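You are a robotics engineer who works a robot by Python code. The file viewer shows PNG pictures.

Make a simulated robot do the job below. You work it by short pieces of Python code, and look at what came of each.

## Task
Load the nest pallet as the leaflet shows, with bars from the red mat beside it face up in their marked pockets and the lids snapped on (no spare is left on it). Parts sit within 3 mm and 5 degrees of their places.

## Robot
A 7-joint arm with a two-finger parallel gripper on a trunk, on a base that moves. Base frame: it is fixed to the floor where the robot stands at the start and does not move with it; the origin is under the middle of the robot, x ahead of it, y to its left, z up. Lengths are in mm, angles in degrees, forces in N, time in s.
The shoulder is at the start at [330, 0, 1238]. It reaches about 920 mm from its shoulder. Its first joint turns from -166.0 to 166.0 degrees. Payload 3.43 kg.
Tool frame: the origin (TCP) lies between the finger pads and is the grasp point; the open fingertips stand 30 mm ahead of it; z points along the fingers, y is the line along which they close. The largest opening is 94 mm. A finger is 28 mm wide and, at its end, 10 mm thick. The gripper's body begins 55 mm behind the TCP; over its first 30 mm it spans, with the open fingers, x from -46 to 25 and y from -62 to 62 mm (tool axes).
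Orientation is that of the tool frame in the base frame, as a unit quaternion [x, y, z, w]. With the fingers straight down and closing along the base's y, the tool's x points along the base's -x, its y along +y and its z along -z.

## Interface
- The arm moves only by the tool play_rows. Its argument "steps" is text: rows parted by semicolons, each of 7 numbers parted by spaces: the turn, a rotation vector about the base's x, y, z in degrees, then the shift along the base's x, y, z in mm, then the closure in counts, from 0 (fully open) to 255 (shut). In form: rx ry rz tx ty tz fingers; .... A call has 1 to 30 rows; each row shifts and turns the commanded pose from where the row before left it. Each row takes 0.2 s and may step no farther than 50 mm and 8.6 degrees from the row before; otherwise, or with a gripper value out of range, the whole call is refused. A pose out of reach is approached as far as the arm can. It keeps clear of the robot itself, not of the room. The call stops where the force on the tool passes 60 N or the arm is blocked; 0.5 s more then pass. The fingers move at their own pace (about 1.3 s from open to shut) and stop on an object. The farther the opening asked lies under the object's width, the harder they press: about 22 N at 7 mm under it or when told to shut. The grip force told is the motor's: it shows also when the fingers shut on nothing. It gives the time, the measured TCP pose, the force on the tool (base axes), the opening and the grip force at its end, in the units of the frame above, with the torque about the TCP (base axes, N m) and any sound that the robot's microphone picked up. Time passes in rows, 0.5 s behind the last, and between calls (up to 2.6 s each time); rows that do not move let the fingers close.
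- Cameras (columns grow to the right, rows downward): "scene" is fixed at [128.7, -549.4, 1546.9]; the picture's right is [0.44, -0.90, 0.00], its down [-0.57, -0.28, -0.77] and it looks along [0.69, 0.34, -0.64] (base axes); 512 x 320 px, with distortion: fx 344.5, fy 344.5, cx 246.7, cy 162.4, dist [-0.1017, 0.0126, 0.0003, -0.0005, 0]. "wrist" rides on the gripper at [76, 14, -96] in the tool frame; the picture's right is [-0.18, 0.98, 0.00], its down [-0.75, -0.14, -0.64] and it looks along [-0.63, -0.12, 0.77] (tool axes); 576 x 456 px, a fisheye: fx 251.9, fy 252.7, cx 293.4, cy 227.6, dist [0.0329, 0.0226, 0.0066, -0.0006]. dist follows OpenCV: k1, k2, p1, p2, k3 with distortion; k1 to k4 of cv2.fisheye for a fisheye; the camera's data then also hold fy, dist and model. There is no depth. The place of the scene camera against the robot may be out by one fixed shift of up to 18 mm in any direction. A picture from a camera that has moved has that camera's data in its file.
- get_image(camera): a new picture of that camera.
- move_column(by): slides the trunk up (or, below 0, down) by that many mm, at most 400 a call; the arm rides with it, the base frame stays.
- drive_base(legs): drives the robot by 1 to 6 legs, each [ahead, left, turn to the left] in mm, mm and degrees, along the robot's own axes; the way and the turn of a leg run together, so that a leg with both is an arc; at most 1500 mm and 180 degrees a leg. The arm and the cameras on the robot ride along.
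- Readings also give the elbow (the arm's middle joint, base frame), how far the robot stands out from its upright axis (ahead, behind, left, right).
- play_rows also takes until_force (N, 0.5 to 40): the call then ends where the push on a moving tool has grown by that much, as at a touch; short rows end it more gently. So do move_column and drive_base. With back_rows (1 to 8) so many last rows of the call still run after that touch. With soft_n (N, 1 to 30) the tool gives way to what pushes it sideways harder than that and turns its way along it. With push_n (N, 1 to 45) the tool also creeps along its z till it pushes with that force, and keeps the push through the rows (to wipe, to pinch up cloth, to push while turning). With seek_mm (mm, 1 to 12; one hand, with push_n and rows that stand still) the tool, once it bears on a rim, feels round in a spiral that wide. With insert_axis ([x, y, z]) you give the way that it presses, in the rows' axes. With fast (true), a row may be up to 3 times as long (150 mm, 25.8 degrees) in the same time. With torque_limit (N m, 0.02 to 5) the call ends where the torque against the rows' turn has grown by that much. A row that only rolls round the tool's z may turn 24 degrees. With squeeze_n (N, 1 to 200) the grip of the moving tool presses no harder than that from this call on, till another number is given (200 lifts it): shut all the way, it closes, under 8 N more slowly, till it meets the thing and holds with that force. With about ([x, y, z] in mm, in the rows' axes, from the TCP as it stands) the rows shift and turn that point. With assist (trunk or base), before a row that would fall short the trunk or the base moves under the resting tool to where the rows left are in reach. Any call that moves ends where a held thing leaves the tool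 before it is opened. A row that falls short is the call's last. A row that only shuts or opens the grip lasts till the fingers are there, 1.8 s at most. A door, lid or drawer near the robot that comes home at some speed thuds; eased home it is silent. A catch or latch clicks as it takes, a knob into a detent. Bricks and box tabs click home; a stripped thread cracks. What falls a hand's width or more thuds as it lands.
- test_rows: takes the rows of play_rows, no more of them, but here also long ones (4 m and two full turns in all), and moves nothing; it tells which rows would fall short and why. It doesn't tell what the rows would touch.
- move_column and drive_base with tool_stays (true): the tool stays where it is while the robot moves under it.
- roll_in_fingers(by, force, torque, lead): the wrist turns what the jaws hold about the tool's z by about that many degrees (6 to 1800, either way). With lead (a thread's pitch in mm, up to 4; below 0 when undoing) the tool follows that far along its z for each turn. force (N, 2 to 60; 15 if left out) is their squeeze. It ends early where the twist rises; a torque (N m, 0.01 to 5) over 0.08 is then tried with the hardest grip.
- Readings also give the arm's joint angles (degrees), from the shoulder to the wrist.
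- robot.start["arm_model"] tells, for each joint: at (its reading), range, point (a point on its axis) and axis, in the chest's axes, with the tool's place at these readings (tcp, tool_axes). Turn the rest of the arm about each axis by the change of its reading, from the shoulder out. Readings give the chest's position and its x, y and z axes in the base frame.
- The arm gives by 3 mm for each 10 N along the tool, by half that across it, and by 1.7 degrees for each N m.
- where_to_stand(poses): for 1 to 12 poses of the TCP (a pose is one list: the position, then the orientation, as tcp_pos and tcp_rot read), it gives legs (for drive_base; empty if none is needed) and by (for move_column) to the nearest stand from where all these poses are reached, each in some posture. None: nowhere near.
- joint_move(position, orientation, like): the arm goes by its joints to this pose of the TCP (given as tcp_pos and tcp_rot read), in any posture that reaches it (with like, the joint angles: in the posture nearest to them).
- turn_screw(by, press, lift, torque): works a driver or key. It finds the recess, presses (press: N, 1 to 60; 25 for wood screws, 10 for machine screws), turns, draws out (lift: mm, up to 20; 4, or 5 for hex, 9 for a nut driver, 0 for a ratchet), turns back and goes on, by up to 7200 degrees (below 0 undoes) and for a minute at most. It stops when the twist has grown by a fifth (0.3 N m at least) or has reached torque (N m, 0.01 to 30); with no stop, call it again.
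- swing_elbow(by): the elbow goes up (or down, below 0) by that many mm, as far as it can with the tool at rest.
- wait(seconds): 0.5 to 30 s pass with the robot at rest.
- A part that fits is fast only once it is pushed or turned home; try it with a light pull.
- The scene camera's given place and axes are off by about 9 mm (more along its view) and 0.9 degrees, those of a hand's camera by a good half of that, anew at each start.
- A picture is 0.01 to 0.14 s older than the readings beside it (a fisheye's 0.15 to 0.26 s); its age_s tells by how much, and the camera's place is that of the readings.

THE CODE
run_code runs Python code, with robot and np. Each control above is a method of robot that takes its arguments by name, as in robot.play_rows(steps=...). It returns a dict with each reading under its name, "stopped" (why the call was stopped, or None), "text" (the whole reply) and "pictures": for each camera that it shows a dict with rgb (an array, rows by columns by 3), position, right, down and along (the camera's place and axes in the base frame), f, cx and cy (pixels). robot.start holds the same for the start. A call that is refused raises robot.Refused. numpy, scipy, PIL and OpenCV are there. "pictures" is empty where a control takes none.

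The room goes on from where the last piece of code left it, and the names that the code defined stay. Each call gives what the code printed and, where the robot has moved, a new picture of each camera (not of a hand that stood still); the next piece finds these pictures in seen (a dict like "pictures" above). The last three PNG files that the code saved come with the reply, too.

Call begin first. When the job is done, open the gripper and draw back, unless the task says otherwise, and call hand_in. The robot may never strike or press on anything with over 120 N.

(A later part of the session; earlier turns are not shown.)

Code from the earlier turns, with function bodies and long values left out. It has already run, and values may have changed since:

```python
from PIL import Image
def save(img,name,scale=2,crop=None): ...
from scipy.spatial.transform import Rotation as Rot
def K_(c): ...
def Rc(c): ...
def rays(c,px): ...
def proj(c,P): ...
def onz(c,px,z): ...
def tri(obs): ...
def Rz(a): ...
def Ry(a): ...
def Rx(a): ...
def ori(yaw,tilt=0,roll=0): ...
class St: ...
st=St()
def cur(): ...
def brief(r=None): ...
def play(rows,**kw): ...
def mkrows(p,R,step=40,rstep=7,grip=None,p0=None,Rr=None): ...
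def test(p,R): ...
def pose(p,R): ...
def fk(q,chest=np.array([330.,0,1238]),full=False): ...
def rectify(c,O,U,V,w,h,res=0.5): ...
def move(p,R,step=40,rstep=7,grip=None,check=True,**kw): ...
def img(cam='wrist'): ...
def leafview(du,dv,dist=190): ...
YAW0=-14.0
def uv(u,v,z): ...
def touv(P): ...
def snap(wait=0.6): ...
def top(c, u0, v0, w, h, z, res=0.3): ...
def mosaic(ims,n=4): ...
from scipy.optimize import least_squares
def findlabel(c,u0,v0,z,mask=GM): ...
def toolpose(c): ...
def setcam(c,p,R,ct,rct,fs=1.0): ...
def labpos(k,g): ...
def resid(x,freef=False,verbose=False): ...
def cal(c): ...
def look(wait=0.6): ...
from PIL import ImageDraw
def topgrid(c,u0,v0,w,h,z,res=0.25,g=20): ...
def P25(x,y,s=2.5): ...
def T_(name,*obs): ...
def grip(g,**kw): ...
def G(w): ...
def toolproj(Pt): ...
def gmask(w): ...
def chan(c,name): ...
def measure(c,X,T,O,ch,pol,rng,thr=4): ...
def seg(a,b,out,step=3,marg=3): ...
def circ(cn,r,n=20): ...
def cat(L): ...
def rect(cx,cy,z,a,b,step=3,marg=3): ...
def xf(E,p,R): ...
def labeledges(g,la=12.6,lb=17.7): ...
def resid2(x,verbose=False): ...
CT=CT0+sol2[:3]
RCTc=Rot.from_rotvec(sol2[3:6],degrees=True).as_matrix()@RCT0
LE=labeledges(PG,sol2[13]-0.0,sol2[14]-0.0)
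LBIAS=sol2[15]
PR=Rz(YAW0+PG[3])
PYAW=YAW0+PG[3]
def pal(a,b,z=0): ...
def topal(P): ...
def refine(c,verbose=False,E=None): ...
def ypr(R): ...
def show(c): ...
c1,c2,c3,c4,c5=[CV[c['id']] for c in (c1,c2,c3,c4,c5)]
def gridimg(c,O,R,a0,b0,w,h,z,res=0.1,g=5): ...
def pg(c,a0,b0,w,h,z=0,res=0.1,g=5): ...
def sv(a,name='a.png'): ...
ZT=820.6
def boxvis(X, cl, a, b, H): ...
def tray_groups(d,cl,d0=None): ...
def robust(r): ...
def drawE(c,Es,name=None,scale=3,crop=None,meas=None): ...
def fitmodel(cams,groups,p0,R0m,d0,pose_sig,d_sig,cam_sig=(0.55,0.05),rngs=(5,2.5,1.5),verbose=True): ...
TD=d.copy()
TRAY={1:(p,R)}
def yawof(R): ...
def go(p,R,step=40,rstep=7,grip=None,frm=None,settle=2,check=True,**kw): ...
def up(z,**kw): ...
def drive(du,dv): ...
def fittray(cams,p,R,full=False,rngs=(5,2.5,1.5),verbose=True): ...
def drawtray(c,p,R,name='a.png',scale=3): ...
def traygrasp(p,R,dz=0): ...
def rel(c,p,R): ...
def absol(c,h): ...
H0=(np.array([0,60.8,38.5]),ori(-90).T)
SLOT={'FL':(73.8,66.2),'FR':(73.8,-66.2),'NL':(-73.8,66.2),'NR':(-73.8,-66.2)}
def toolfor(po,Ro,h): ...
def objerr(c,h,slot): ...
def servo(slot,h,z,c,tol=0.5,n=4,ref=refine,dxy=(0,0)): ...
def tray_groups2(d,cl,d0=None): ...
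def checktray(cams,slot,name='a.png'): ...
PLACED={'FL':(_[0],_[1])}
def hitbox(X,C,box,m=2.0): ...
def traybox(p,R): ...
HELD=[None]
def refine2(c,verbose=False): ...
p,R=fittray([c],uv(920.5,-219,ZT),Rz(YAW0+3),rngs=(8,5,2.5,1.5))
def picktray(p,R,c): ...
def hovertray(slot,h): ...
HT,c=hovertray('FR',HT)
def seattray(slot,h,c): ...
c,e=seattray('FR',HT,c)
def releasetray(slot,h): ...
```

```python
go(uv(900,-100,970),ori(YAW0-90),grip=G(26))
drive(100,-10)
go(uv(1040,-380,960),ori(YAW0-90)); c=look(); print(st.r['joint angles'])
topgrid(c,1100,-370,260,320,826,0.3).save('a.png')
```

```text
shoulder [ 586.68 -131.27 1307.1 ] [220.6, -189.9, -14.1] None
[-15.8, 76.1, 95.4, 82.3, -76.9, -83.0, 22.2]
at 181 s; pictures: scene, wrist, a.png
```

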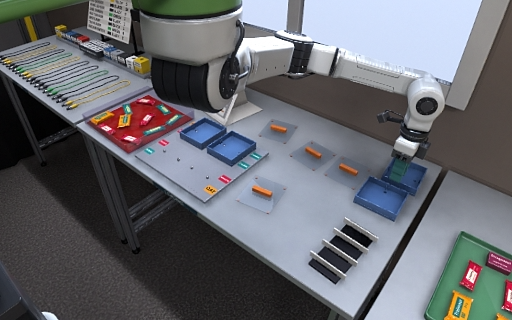

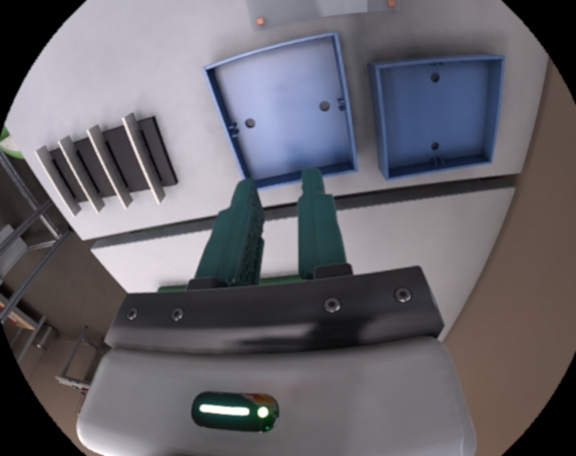

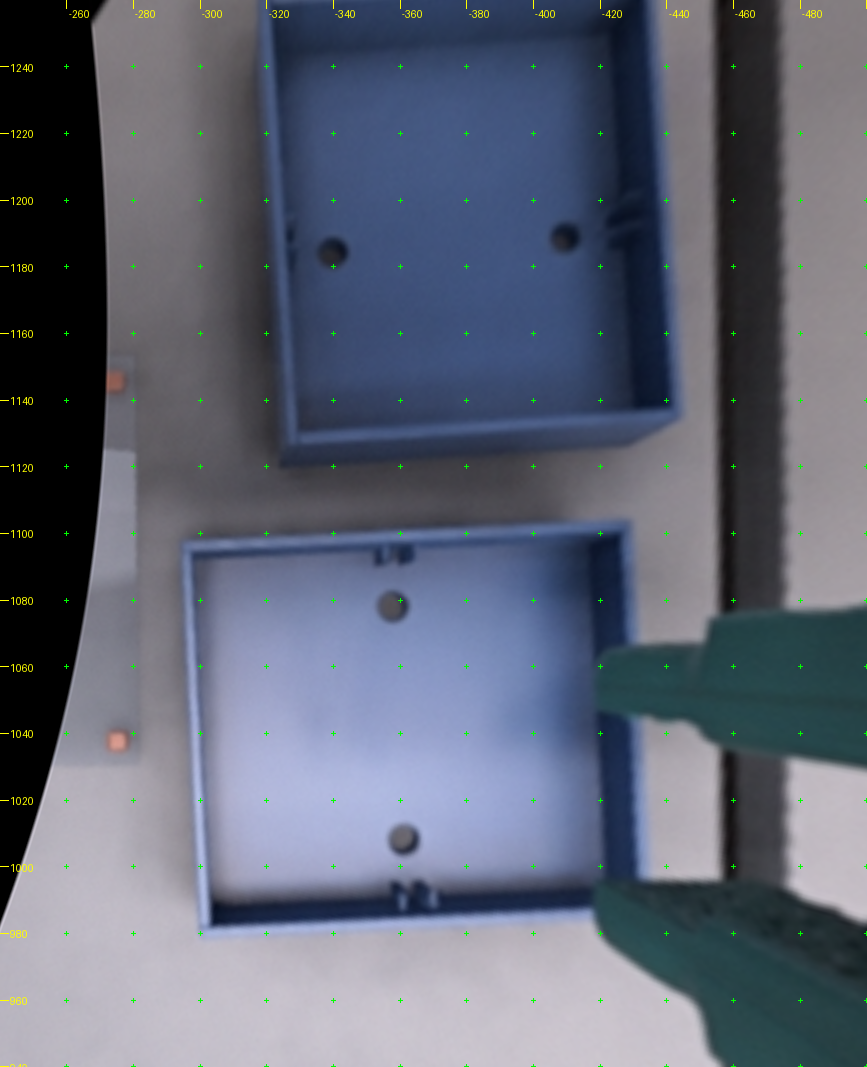

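```python
TRAY[4]=fittray([c],uv(1186.5,-374.5,ZT),Rz(YAW0+3.7)); print(touv(TRAY[4][0]),yawof(TRAY[4][1]))
TRAY[3]=fittray([c],uv(1043.5,-359.5,ZT),Rz(YAW0+92.8)); print(touv(TRAY[3][0]),yawof(TRAY[3][1]))
p,R=TRAY[3]
go(*traygrasp(p,R,75)); c=look(); print(st.r['joint angles'])
p,R=fittray([c],p,R); print(touv(p),yawof(R))
HT=picktray(p,R,c); up(950)
go(uv(800,100,955),ori(YAW0-90),step=35)
HT,c=hovertray('NL',HT)
```

```text
fit n [[108, 67, 47]] med px 0.12 sd [0.05 0.05 0.   0.   0.   0.06]
[1186.33 -374.35  820.6 ] -10.330682140301086
fit n [[124, 78, 48]] med px 0.17 sd [0.03 0.04 0.   0.   0.   0.05]
[1043.27 -359.26  820.6 ] 78.7111885580384
[-9.4, 69.6, 88.7, 74.1, -70.0, -85.9, -67.9]
fit n [[126, 54, 48]] med px 0.12 sd [0.04 0.03 0.   0.   0.   0.05]
[1043.13 -360.77  820.6 ] 78.83863772103768
err [0.99 0.93 0.05] [-11.39  -0.11  -0.17] 78.6953989043014
err [-0.48 -0.83 -0.75] [-10.9   -0.14  -0.08] 78.67983887389285
err [-0.46 -0.78  0.23] [-11.4    0.14   0.34] 78.75290277375628
p [913.4, -659.2, 858.7] ypr [-11.36   0.02   0.23] F [0.9, 1.3, 0.8] T [-0.06, 0.09, -0.02] w 2.6 g 22.2 stop None  | mean force: [-0.07, -0.23, 0.64] | stops so far: 1
p [914.2, -661.3, 892.0] ypr [-11.48   0.25   0.21] F [-0.5, -0.2, -1.6] T [-0.11, -0.01, 0.02] w 2.6 g 22.3 stop None  | mean force: [0.67, 0.23, -1.66] | stops so far: 1
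fit n [[95, 56, 43]] med px 0.09 sd [0.04 0.04 0.08 0.11 0.07 0.04]
[ 0.47 60.55 38.47] [78.65  0.09 -0.08]
[-118.5, 93.6, 122.5, 105.8, -83.8, -57.6, 101.7]
refine n 64 344 dx [ 0.75 -0.16 -0.65  0.14  0.03 -0.16] med 0.23
obj err [ 1.21 -3.57 52.95] ypr [-0.36  0.22  0.17]
refine n 60 376 dx [ 0.52 -0.58 -1.15  0.11  0.   -0.12] med 0.26
fit n [[82, 60, 48]] med px 0.15 sd [0.04 0.05 0.08 0.07 0.11 0.04]
[ 0.35 60.68 38.66]
obj err [ 1.46  1.92 19.81] ypr [ 0.16 -0.36  0.11]
at 203 s; pictures: scene, wrist, a.png
```

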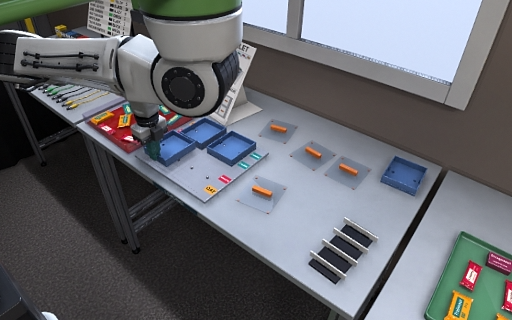

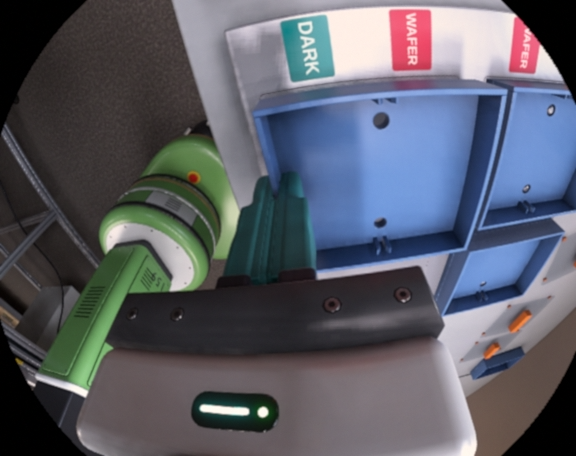

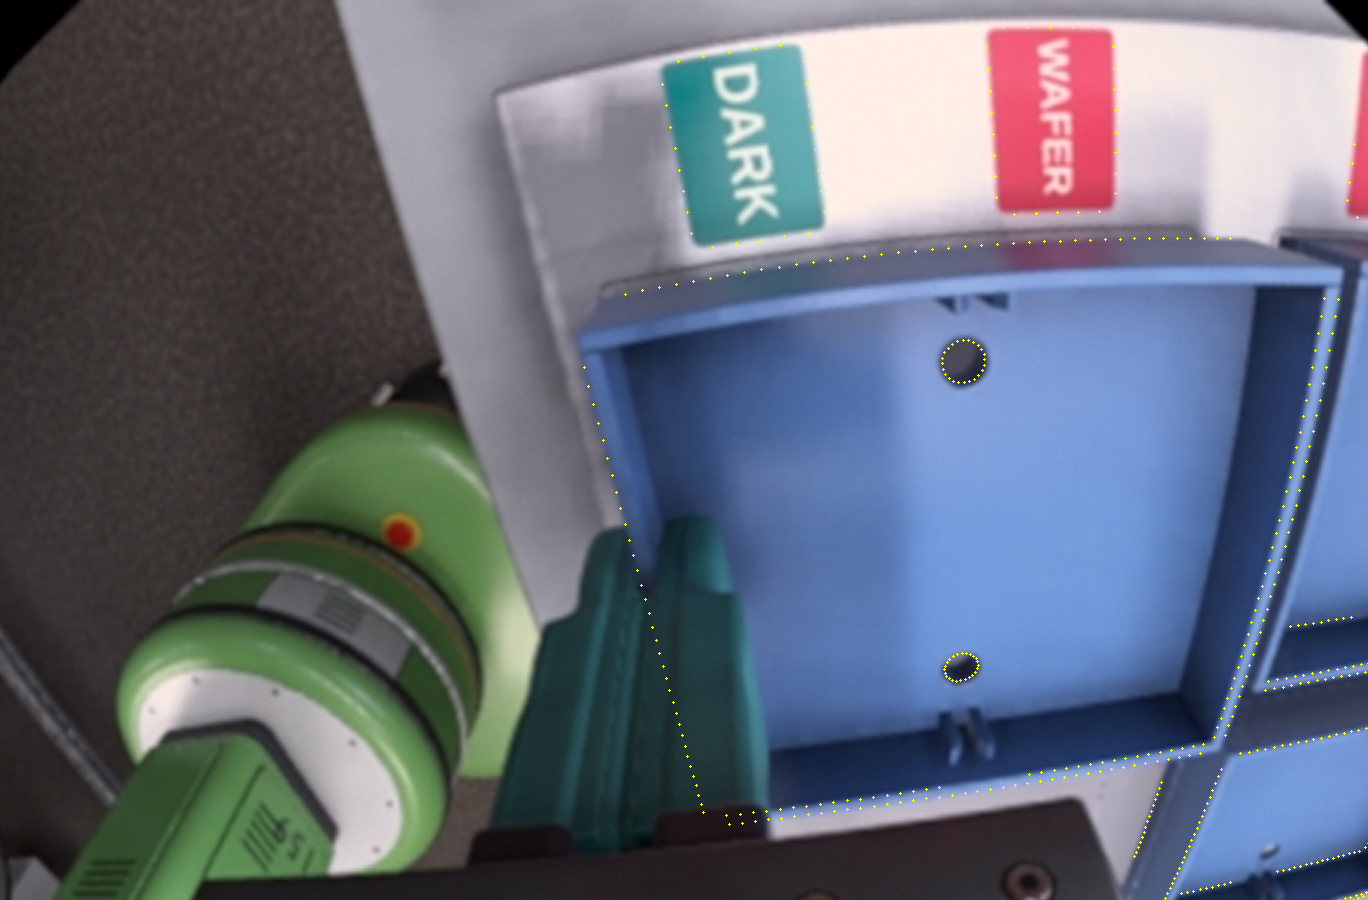

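```python
def refine3(c,verbose=False):
    # labels only when enough of them show, else with the placed trays
    global PLACED
    d=refine2(c,verbose)
    return d
import inspect
TRW=[1.5]
def refine2(c,verbose=False):
    p0,R0_=toolpose(c); x=np.zeros(6)
    for ch in ('blue','lum','chroma'): chan(c,ch)
    c['mask']=c.get('mask',gmask(c['w']))
    def camx(x): 
        R=Rot.from_rotvec(x[3:],degrees=True).as_matrix()@R0_
        d=setcam(c,p0+x[:3],R,CT,RCTc); d['tp']=p0+x[:3]; d['tR']=R; return d
    for rng in (3.5,1.5):
        cam=camx(x); C=cam['position']
        boxes={k:traybox(*v) for k,v in PLACED.items()}
        if HELD[0]: boxes['held']=HELD[0](cam)
        Gs=[(LE,'chroma',-1,8,LBIAS,None,0.3)]
        for k,(p,R) in PLACED.items():
            for E,ch,pol,thr in tray_groups2(TD,(C-p)@R): Gs.append((xf(E,p,R),ch,pol,thr,0,k,TRW[0]))
        XS=[];MS=[];NS=[];BS=[];WS=[];cnt=[]
        for E,ch,pol,thr,bias,own,sg in Gs:
            if len(E[0])==0: continue
            m,n,ok=measure(cam,*E,ch,pol,rng,thr)
            for k,bx in boxes.items():
                if k!=own: ok&=~hitbox(E[0],C,bx,3.0)
            if own: ok&=np.linalg.norm((E[0]-C)[:,:2],axis=1)<1.1*(C[2]-E[0][:,2])
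            XS.append(E[0][ok]);MS.append(m[ok]);NS.append(n[ok]);BS.append(np.full(ok.sum(),bias));WS.append(np.full(ok.sum(),sg));cnt.append(int(ok.sum()))
        X=np.vstack(XS);m=np.vstack(MS);n=np.vstack(NS);B=np.concatenate(BS);W=np.concatenate(WS)
        if len(X)<15: print('few refs'); d=cal(c); d['used']=X; return d
        def f(x):
            r=(((proj(camx(x),X)-m)*n).sum(1)+B)
            return np.r_[robust(r/0.4)*0.4/W,x[:3]/0.55,x[3:]/0.05]
        s=least_squares(f,x); x=s.x
    if verbose: print('refine n',cnt[0],sum(cnt[1:]),'dx',x,'med %.2f'%np.median(np.abs(s.fun[:-6])*W))
    out=camx(x); out['used']=X; return out
c=refine2(c,True); objerr(c,HT,'NL')
def seattray(slot,h,c):
    c=servo(slot,h,11.5,c,ref=refine2)
    for i in range(3):
        r=play([[0,0,0,0,0,-1.0,255]]*14,until_force=5); brief(); c=refine2(look()); print(st.r['wrist_force'])
        e,a=objerr(c,h,slot)
        if e[2]<2.0: break
        if e[2]>5: break
    p2,R2=absol(c,h); drawtray(c,p2,R2)
    return c,e
c,e=seattray('NL',HT,c)
```

```text
refine n 61 5 dx [ 0.54 -0.74 -0.7  -0.    0.04 -0.03] med 0.17
obj err [ 1.51  1.79 20.25] ypr [ 0.25 -0.36 -0.  ]
obj err [ 0.12 -0.4  10.43] ypr [ 0.03 -0.01 -0.03]
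p [753.1, 65.3, 872.3] ypr [-103.56    0.18    0.14] F [-0.4, -0.3, -2.2] T [0.07, 0.09, -0.04] w 2.6 g 21.8 stop stopped in row 13: the force on the tool changed by as much as was asked; the commanded pose now lies on the row's line, as far along as the tool got  | joints allow a turn about the tool's z of: [70.0, -320.0] | stops so far: 1 | stopped in row 13: the force on the tool changed by as much as was asked; the commanded pose now lies on the row's line, as far along as the tool got
[-2.1, 0.6, -1.1]
obj err [ 1.13 -1.23  1.07] ypr [ 0.02  0.07 -0.01]
at 209 s; pictures: scene, wrist, a.png
```

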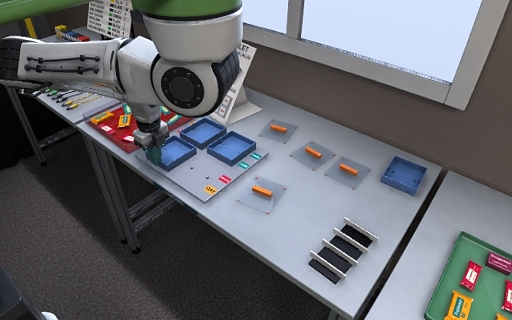

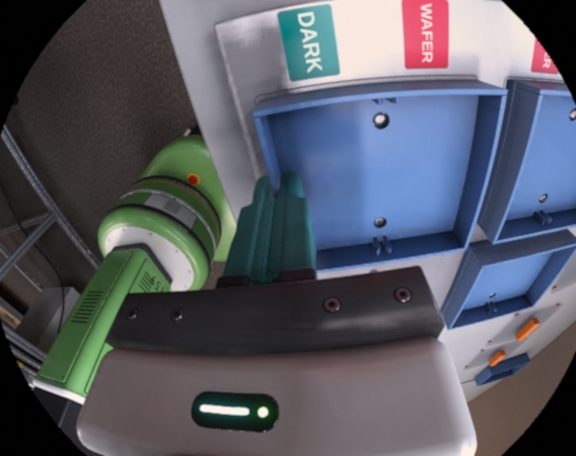

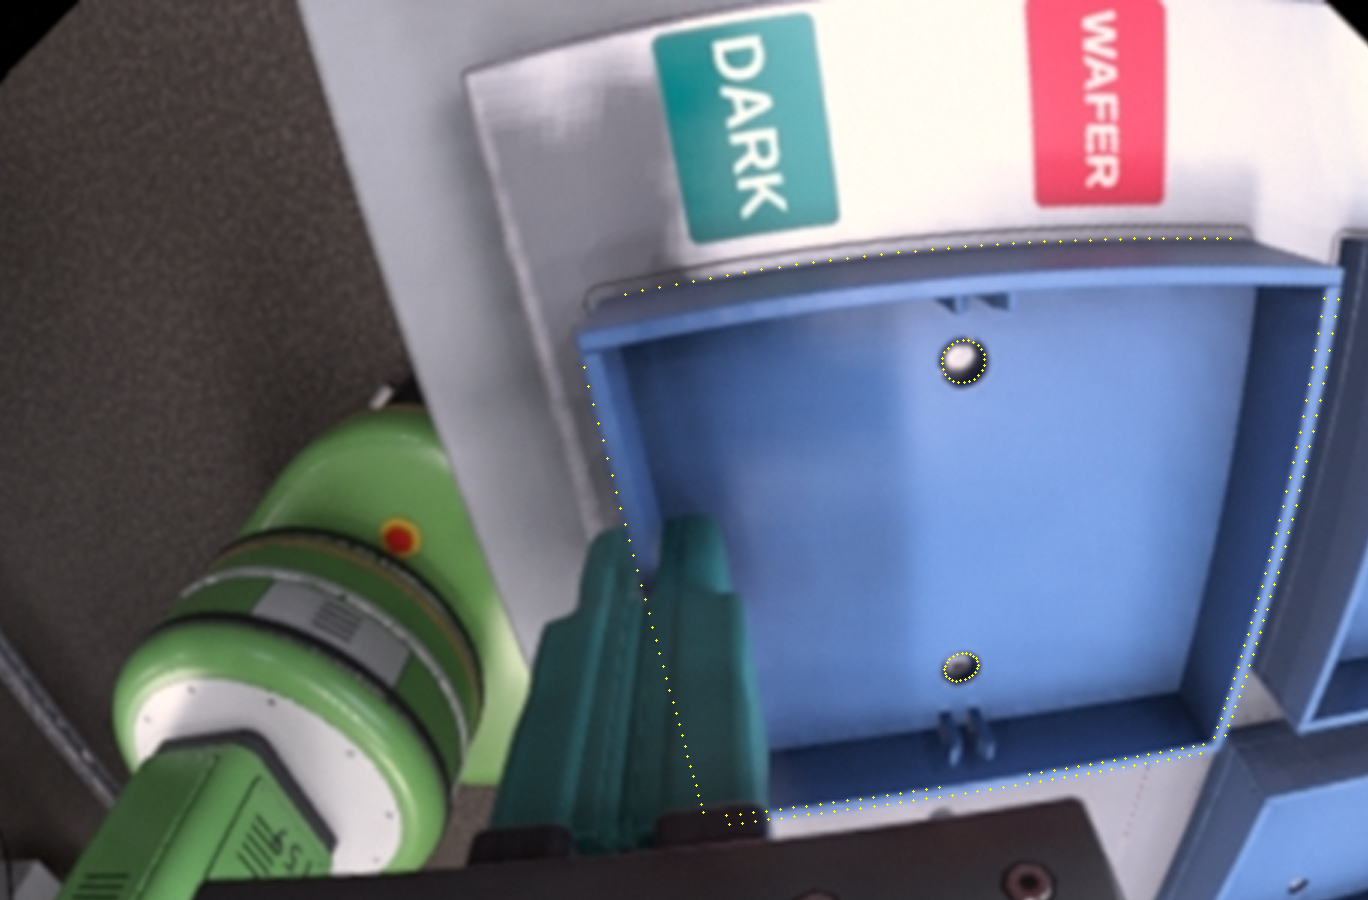

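```python
def releasetray(slot,h):
    grip(G(16)); st.r=robot.wait(seconds=0.5); HELD[0]=None
    play([[0,0,0,0,0,10,st.grip]]*5); ca=refine2(look())
    go(pal(SLOT[slot][0]-14,SLOT[slot][1]-40,115),ori(PYAW-90)); cb=refine2(look(),True)
    PLACED[slot]=checktray([ca,cb],slot,'b.png')
releasetray('NL',HT)
go(uv(950,-100,970),ori(YAW0-90),grip=G(26))
p,R=TRAY[4]
go(*traygrasp(p,R,75)); c=look(); print(st.r['joint angles'])
p,R=fittray([c],p,R); print(touv(p),yawof(R))
HT=picktray(p,R,c); up(950)
go(uv(850,-20,955),ori(YAW0-90),step=35)
HT,c=hovertray('NR',HT)
```

```text
refine n 29 294 dx [ 0.27 -1.3  -0.36 -0.04  0.   -0.  ] med 0.37
fit n [[109, 74, 55, 39], [129, 88, 94]] med px 0.23 sd [0.02 0.03 0.05 0.06 0.09 0.03]
NL [ 0.91 -1.27  0.84] [ 0.07 -0.2   0.2 ]
[-9.9, 72.2, 88.8, 60.1, -73.8, -82.4, 35.6]
fit n [[112, 55, 48]] med px 0.16 sd [0.04 0.05 0.   0.   0.   0.06]
[1186.03 -375.75  820.6 ] -10.30148312545991
err [-0.27 -1.52 -1.25] [-100.22    0.15   -0.04] -10.278409910176546
err [-0.26 -1.13 -0.98] [-100.2     0.18   -0.02] -10.494219911765992
err [-0.37  0.56 -0.46] [-100.23   -0.22    0.36] -10.467010076079443
p [1001.5, -641.4, 859.3] ypr [-100.39   -0.41   -0.04] F [0.5, 0.3, 0.7] T [-0.05, 0.03, -0.01] w 2.6 g 21.5 stop None  | mean force: [0.01, -0.17, 0.16] | stops so far: 1
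p [1001.2, -641.5, 889.3] ypr [-100.14   -0.42   -0.21] F [0.3, 0.0, -2.0] T [0.0, 0.06, -0.02] w 2.6 g 22.2 stop None  | mean force: [-0.16, 0.28, -1.58] | stops so far: 1
fit n [[103, 59, 28]] med px 0.13 sd [0.04 0.05 0.08 0.07 0.1  0.05]
[ 1.28 60.41 38.87] [-10.27   0.58  -0.19]
[-117.3, 92.7, 124.5, 127.5, -69.9, -61.1, 74.9]
refine n 11 100 dx [-0.48 -1.26  0.09 -0.02 -0.    0.01] med 0.42
obj err [-3.17 -1.04 57.67] ypr [ 0.05  0.18 -0.14]
refine n 11 67 dx [ 0.08 -0.16 -0.08  0.   -0.    0.04] med 0.61
fit n [[101, 60, 48]] med px 0.14 sd [0.04 0.04 0.07 0.07 0.1  0.04]
[ 1.15 60.66 39.05]
obj err [ 3.96 -0.76 18.52] ypr [ 0.17 -0.19  0.41]
at 238 s; pictures: scene, wrist, b.png, a.png
```

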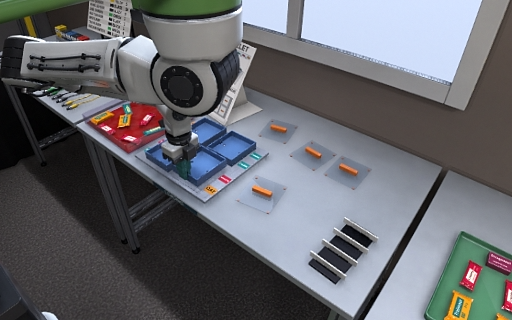

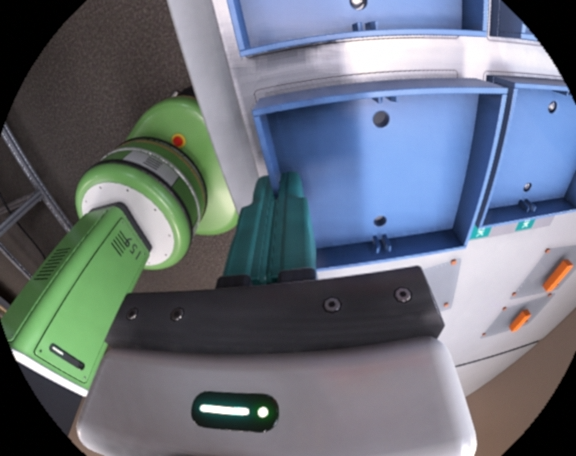

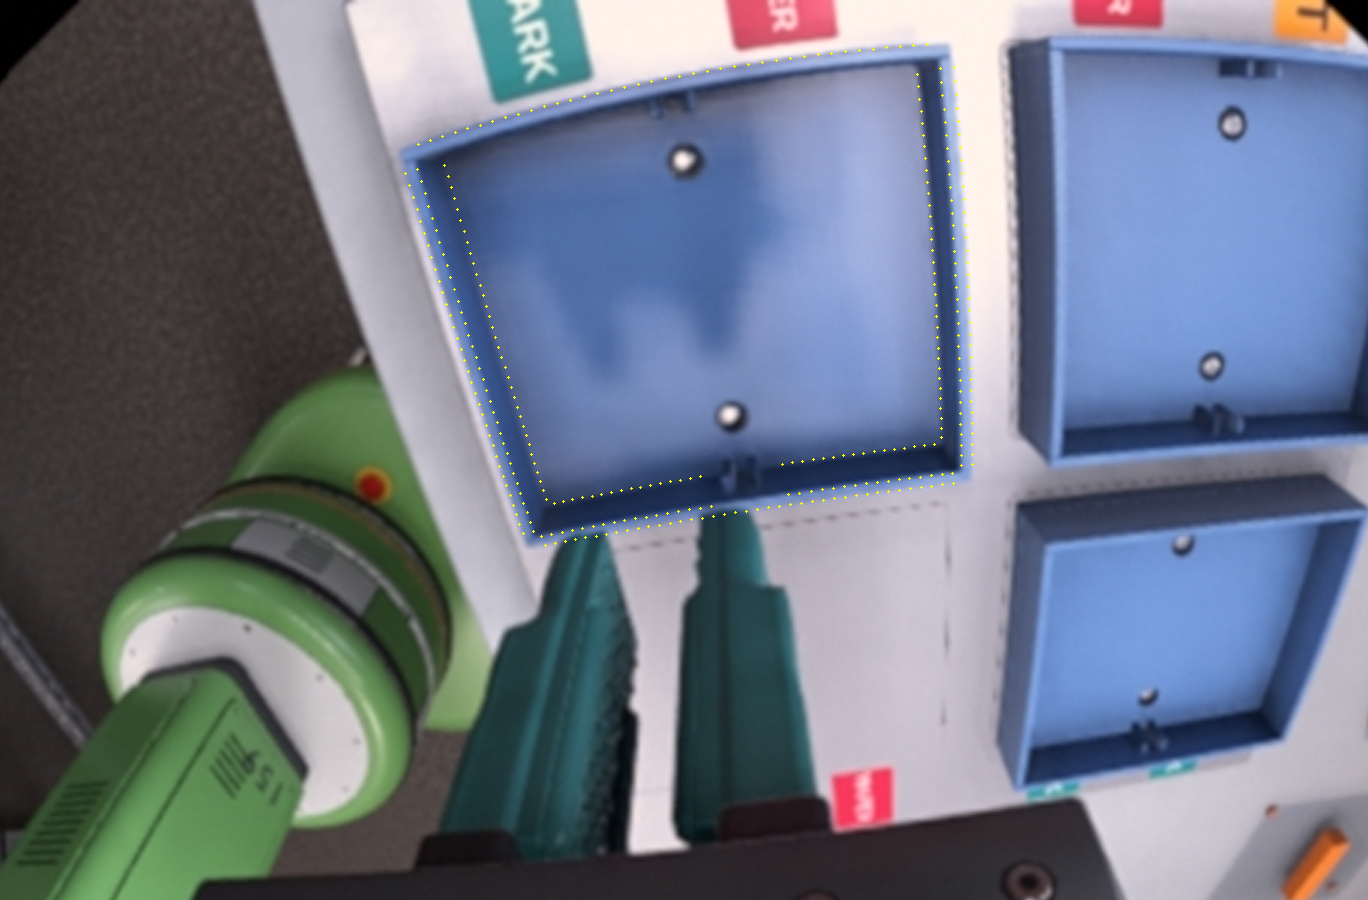

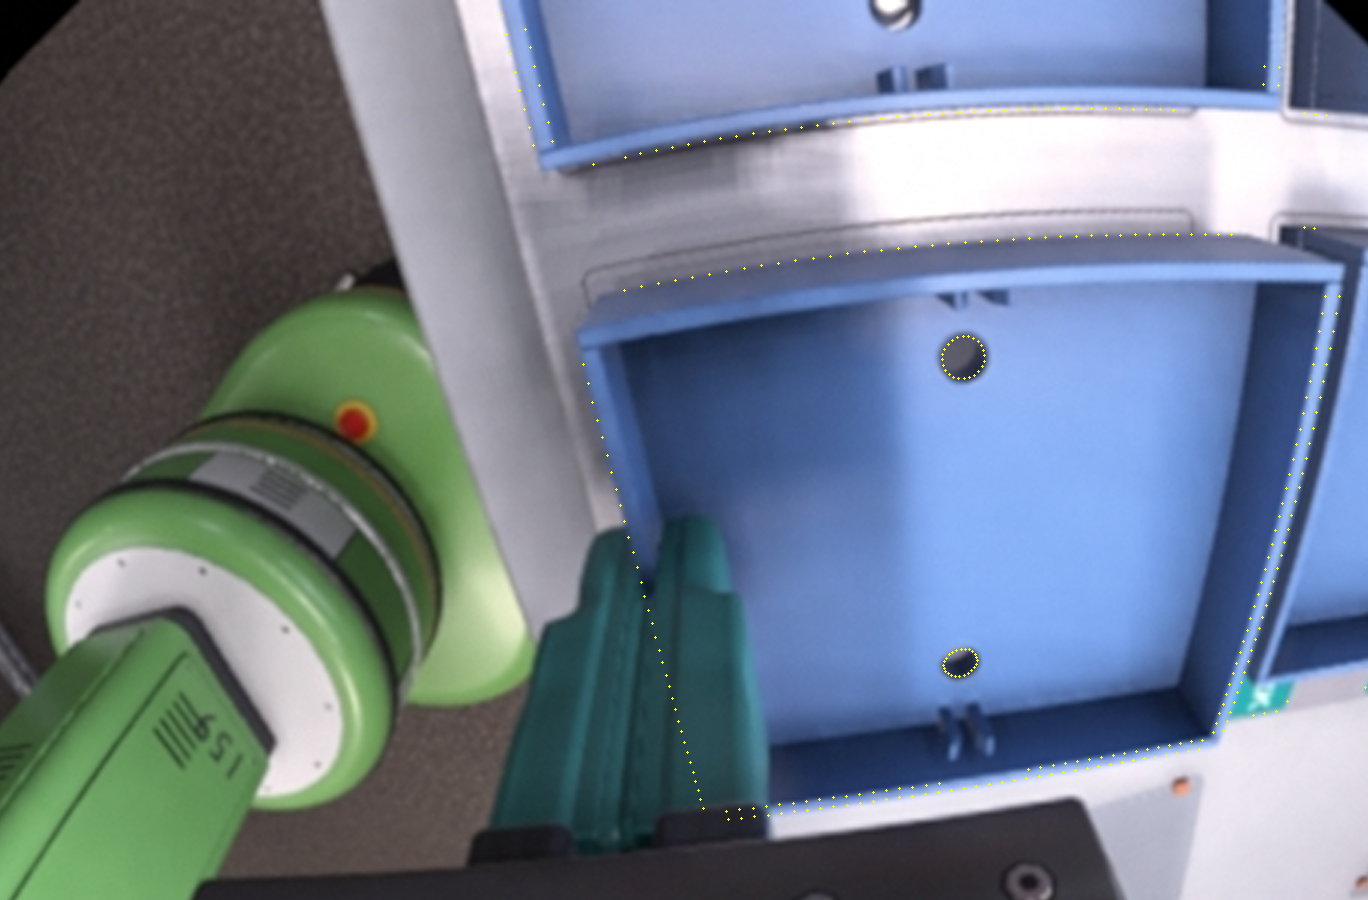

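```python
c=servo('NR',HT,14,c,ref=refine2,tol=0.8)
c,e=seattray('NR',HT,c)
```

```text
obj err [-1.6   0.44 12.95] ypr [-0.22 -0.21  0.  ]
obj err [ 0.86 -0.72 14.43] ypr [ 0.34 -0.03 -0.1 ]
obj err [ 0.47 -0.31 13.48] ypr [-0.2   0.16 -0.02]
obj err [-0.74 -0.02 12.54] ypr [-0.21  0.18 -0.05]
obj err [-0.31 -0.19 11.33] ypr [ 0.2  -0.27 -0.13]
p [720.6, -62.7, 873.3] ypr [-103.4    -0.59    0.56] F [-1.4, -1.0, -1.2] T [-0.03, 0.1, -0.08] w 2.6 g 21.9 stop stopped in row 13: the force on the tool changed by as much as was asked; the commanded pose now lies on the row's line, as far along as the tool got  | joints allow a turn about the tool's z of: [90.0, -300.0] | stops so far: 1 | stopped in row 13: the force on the tool changed by as much as was asked; the commanded pose now lies on the row's line, as far along as the tool got
[-1.6, -0.9, -2.0]
obj err [0.77 1.11 2.06] ypr [ 0.02 -0.26 -0.24]
p [721.3, -62.7, 872.8] ypr [-103.4    -0.59    0.56] F [-0.2, -2.1, -1.5] T [-0.02, 0.11, -0.09] w 2.6 g 21.4 stop stopped in row 3: the force on the tool changed by as much as was asked; the commanded pose now lies on the row's line, as far along as the tool got  | joints allow a turn about the tool's z of: [90.0, -300.0] | stops so far: 1 | stopped in row 3: the force on the tool changed by as much as was asked; the commanded pose now lies on the row's line, as far along as the tool got
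[-3.6, -2.4, -1.4]
obj err [0.91 0.54 1.89] ypr [ 0.11 -0.13 -0.25]
at 250 s; pictures: scene, wrist, a.png
```

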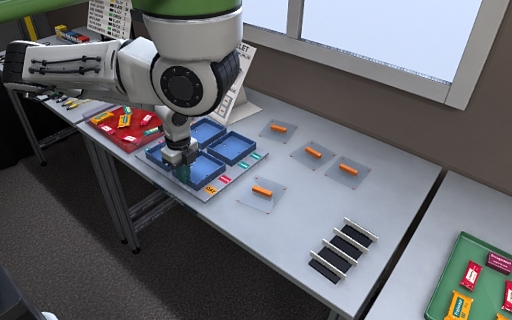

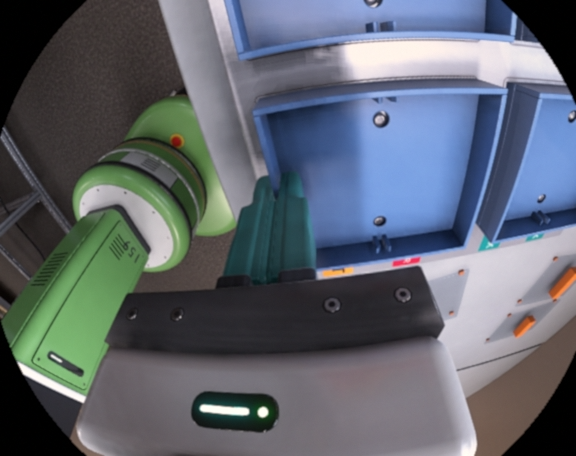

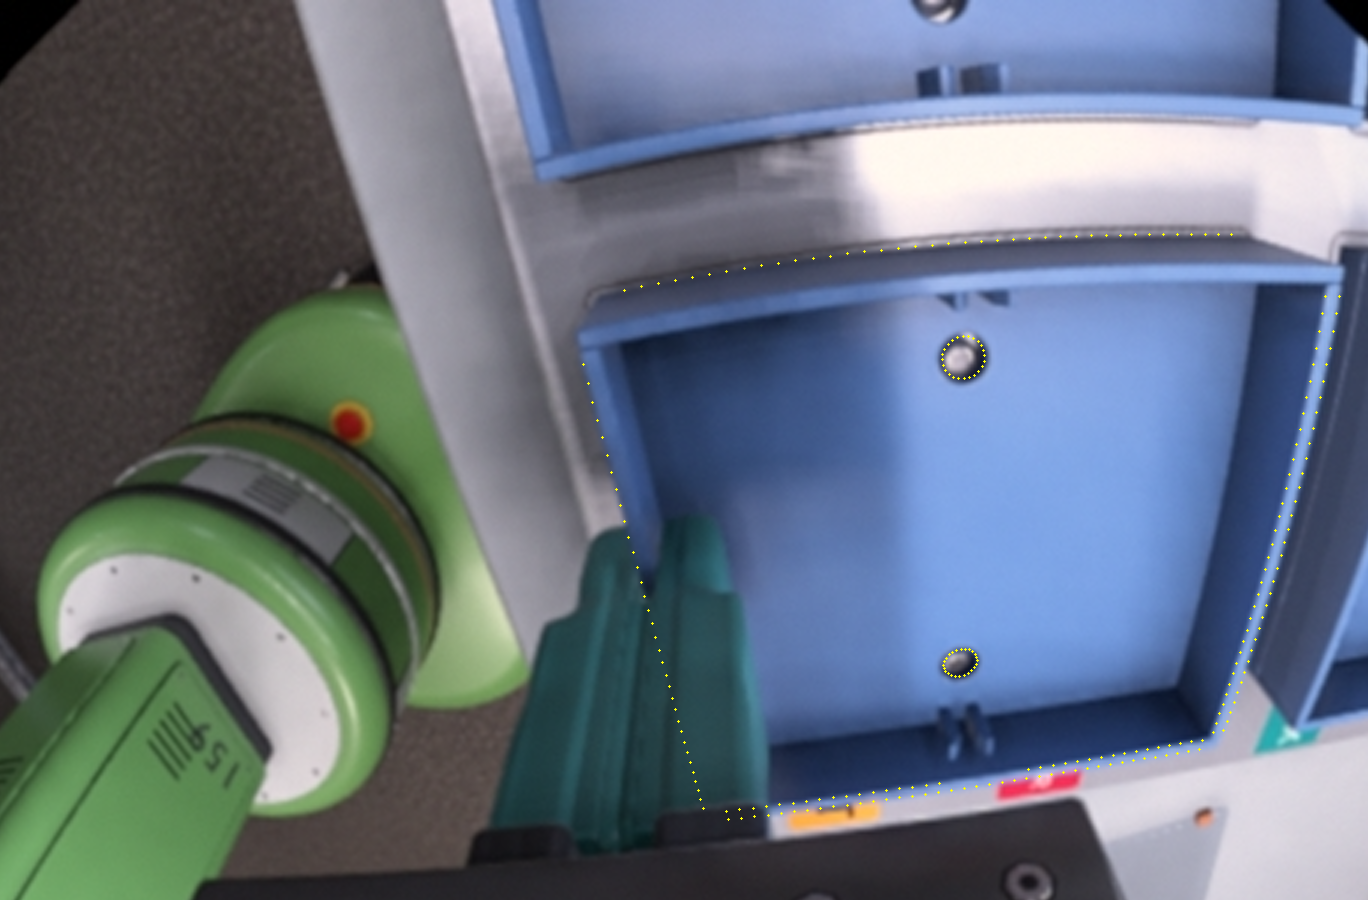

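```python
releasetray('NR',HT)
drive(-70,0)
go(pal(73.8,0,75),ori(PYAW-90),grip=G(60)); ra=refine2(look(),True)
go(pal(60,-60,75),ori(PYAW-90)); rb=refine2(look(),True)
def side(c,O,R,b,a0,z0,w,h,res=0.06,g=2):
    # picture of the plane y=b of the frame (O,R): x to the right, z up
    im=Image.fromarray(rectify(c,O+R@np.array([a0-w/2,b,z0+h/2]),R[:,0],-R[:,2],w,h,res)); d=ImageDraw.Draw(im)
    for a in np.arange(np.ceil((a0-w/2)/g)*g,a0+w/2,g):
        x=(a-a0+w/2)/res; d.text((x+2,2),'%d'%a,fill=(255,255,0))
        for z in np.arange(np.ceil((z0-h/2)/g)*g,z0+h/2,g):
            y=(z0+h/2-z)/res; d.point([(x,y),(x+1,y),(x,y+1),(x+1,y+1)],fill=(0,255,0))
    for z in np.arange(np.ceil((z0-h/2)/g)*g,z0+h/2,g): d.text((2,(z0+h/2-z)/res-5),'%d'%z,fill=(255,255,0))
    return np.array(im)
def gain(a,k=2): return np.clip(a.astype(float)*k,0,255).astype(np.uint8)
def bright(c,k=2): return dict(c,rgb=gain(c['rgb'],k))
save(gain(ra['rgb'],1.3),'a1.png',4,(150,0,450,240))
O,R=PLACED['FL']
sv(mosaic([gridimg(bright(ra,1.6),O,R,0,-46,26,26,z,0.06,2) for z in (5.3,12,18)]+[gridimg(bright(rb,1.6),O,R,0,-46,26,26,z,0.06,2) for z in (5.3,12,18)],3),'a2.png')
```

```text
refine n 50 170 dx [-0.3  -0.7  -0.06 -0.02 -0.02 -0.02] med 0.37
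fit n [[117, 58, 56, 39], [130, 89, 95]] med px 0.20 sd [0.02 0.03 0.05 0.06 0.09 0.03]
NR [0.99 0.1  0.63] [ 0.03 -0.47  0.06]
shoulder [ 515.28 -131.76 1307.  ] [147.9, -171.3, -13.9] None
refine n 1 467 dx [-0.31 -1.33  0.04 -0.01 -0.01  0.01] med 0.30
refine n 10 492 dx [-0.07 -1.35 -0.05 -0.05 -0.   -0.02] med 0.25
at 260 s; pictures: scene, wrist, b.png, a1.png, a2.png
```

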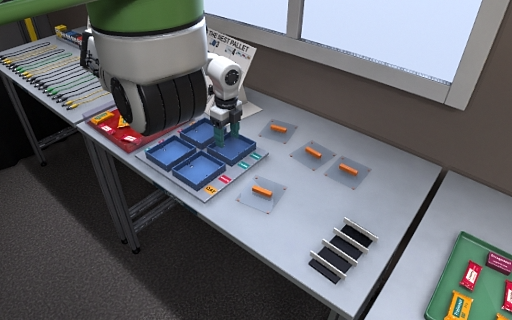

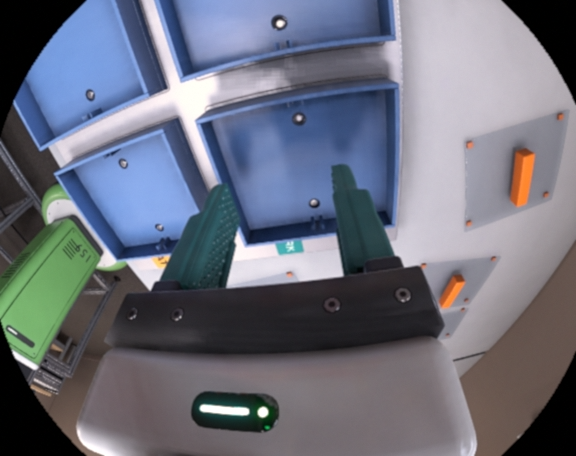

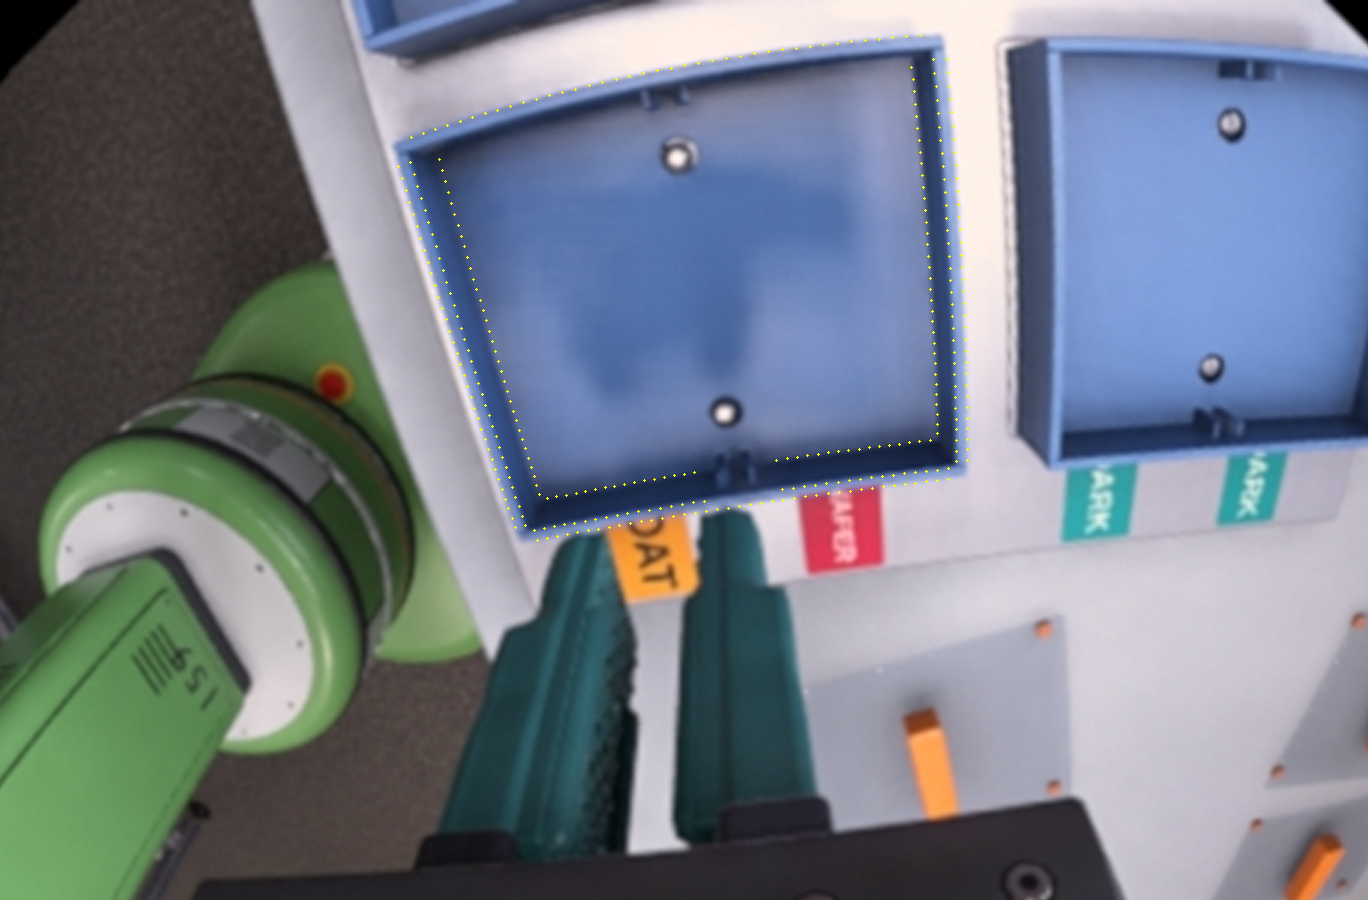

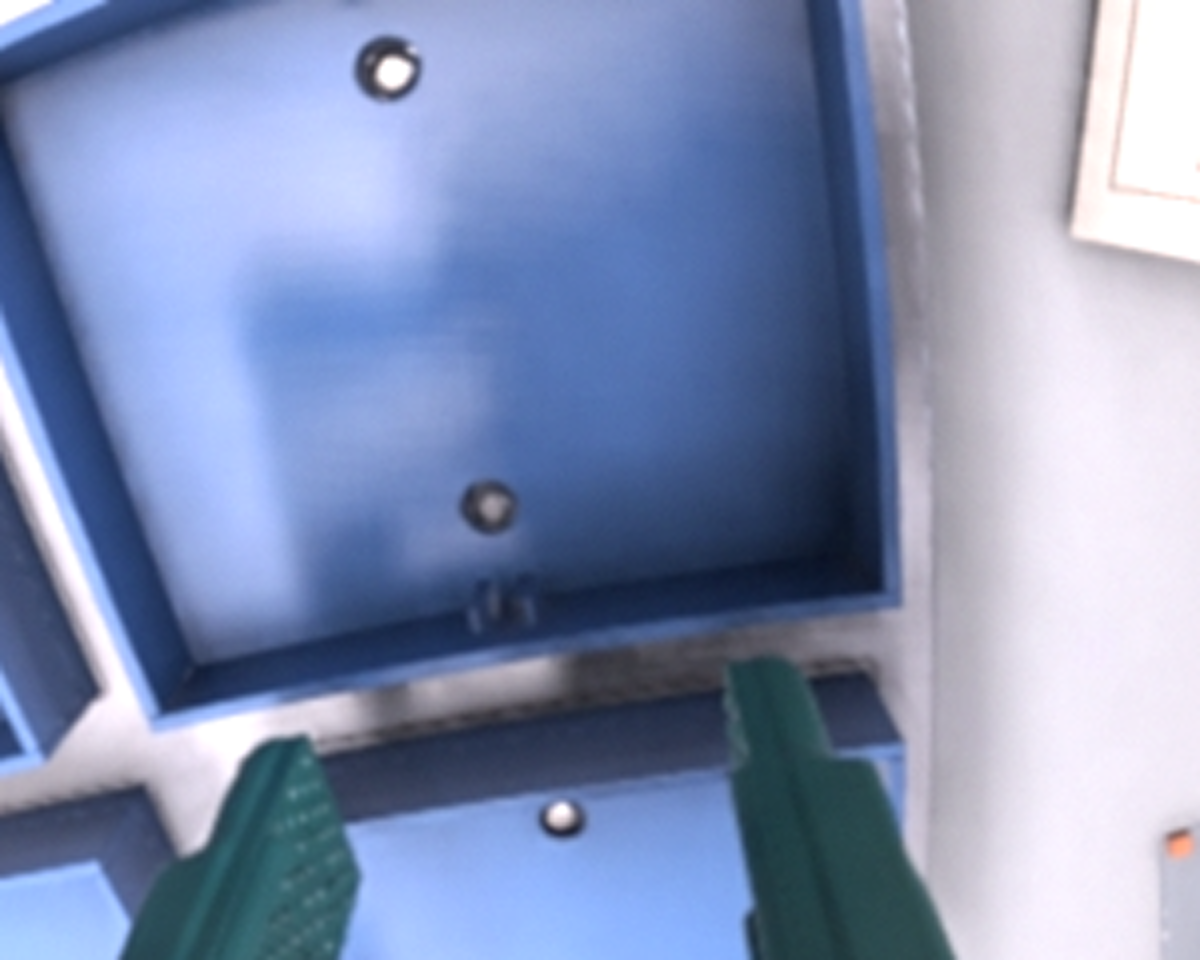

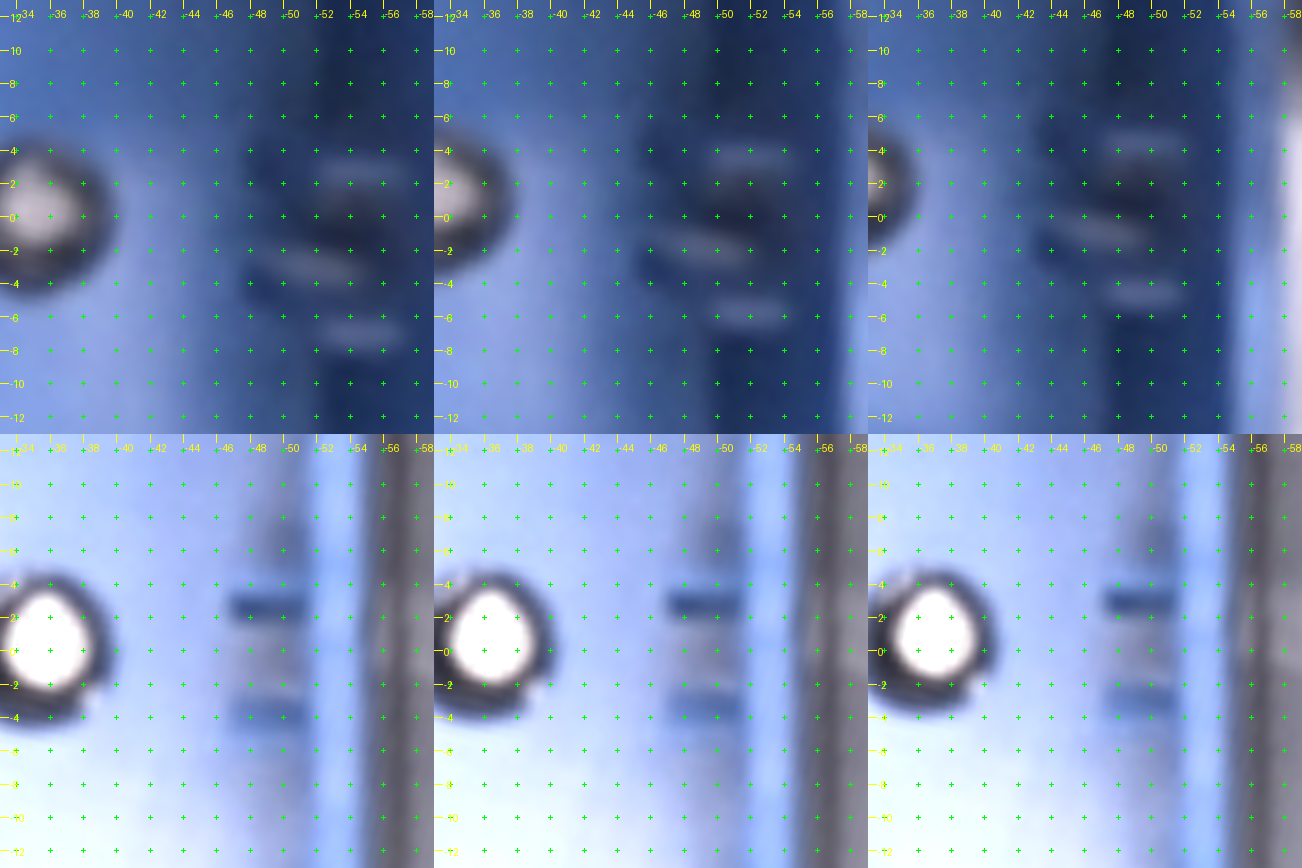

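```python
def box_edges(h,h0,cl,cz=None,cz0=None,step=3,marg=1.5):
    # box with half sizes h, centre (0,0,cz); returns silhouette and crease samples
    h=np.array(h,float);h0=np.array(h0,float)
    c=np.array([0,0,h[2] if cz is None else cz]); c0=np.array([0,0,h0[2] if cz0 is None else cz0])
    sil=[];cre=[]
    for ax in range(3):
        o=[i for i in range(3) if i!=ax]
        for s1 in (1,-1):
            for s2 in (1,-1):
                v1=s1*(cl[o[0]]-c0[o[0]])>h0[o[0]]; v2=s2*(cl[o[1]]-c0[o[1]])>h0[o[1]]
                if not(v1 or v2): continue
                L=h0[ax]; n=max(1,int(2*(L-marg)/step)+1) if L>marg else 1
                s=np.linspace(-(L-marg),L-marg,n)/L if n>1 else np.zeros(1)
                X=np.zeros((n,3)); X[:,ax]=s*h[ax]; X[:,o[0]]=s1*h[o[0]]; X[:,o[1]]=s2*h[o[1]]; X+=c
                T=np.zeros((n,3)); T[:,ax]=1; O=np.zeros((n,3))
                if v1 and v2:
                    if ax==2: continue
                    O[:,o[0]]=s1; O[:,o[1]]=-s2*0.01; cre.append((X,T,O))
                else:
                    O[:,o[0]]=s1; O[:,o[1]]=s2; sil.append((X,T,O))
    return cat(sil),(cat(cre) if cre else None)
def div_groups(d,cl,d0=None):
    d0=d if d0 is None else d0
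    sil,cre=box_edges(np.array(d)/2,np.array(d0)/2,cl)
    X0=box_edges(np.array(d0)/2,np.array(d0)/2,cl)[0][0]
    keep=~((X0[:,2]<6)&(np.abs(X0[:,1])<34))   # the rack's guides hide the foot
    Gs=[(tuple(x[keep] for x in sil),'red',-1,5)]
    return Gs
go(uv(880,-100,960),ori(YAW0-90),grip=G(94))
drive(-20,-30)
go(uv(815,-400,930),ori(YAW0-90)); d1=look(); print(st.r['joint angles'])
go(uv(780,-350,905),ori(YAW0-90)); d2=look()
go(uv(800,-355,930),ori(YAW0-10)); d3=look(); print(st.r['joint angles'])
DD=[3,100.7,19]
p,R,d,cs=fitmodel([d1,d2,d3,c4,c5,c2],div_groups,uv(740.8,-356.5,826),Rz(YAW0-4.3),DD,[3,3,2,0,0,3],[1,3,3])
print(touv(p),yawof(R),d)
sv(mosaic([drawE(c,[xf(g[0],p,R)[0] for g in div_groups(d,(c['position']-p)@R)],scale=3,crop=(140,20,410,260)) for c in cs[:3]+[cs[4]]],2))
```

```text
shoulder [ 494.31 -161.31 1303.1 ] [117.6, -196.1, -14.2] None
[-20.6, 71.0, 100.4, 105.7, -69.0, -85.7, 2.2]
[-31.8, 57.7, 94.7, 114.3, -58.5, -99.2, -71.1]
fit n [[39], [43], [56], [44], [45], [50]] med px 0.09 sd [0.26 0.32 0.62 0.   0.   0.05]
[ 740.89 -355.86  827.29] -18.227786058681296 [ 2.95 98.55 18.12]
at 270 s; pictures: scene, wrist, a.png
```

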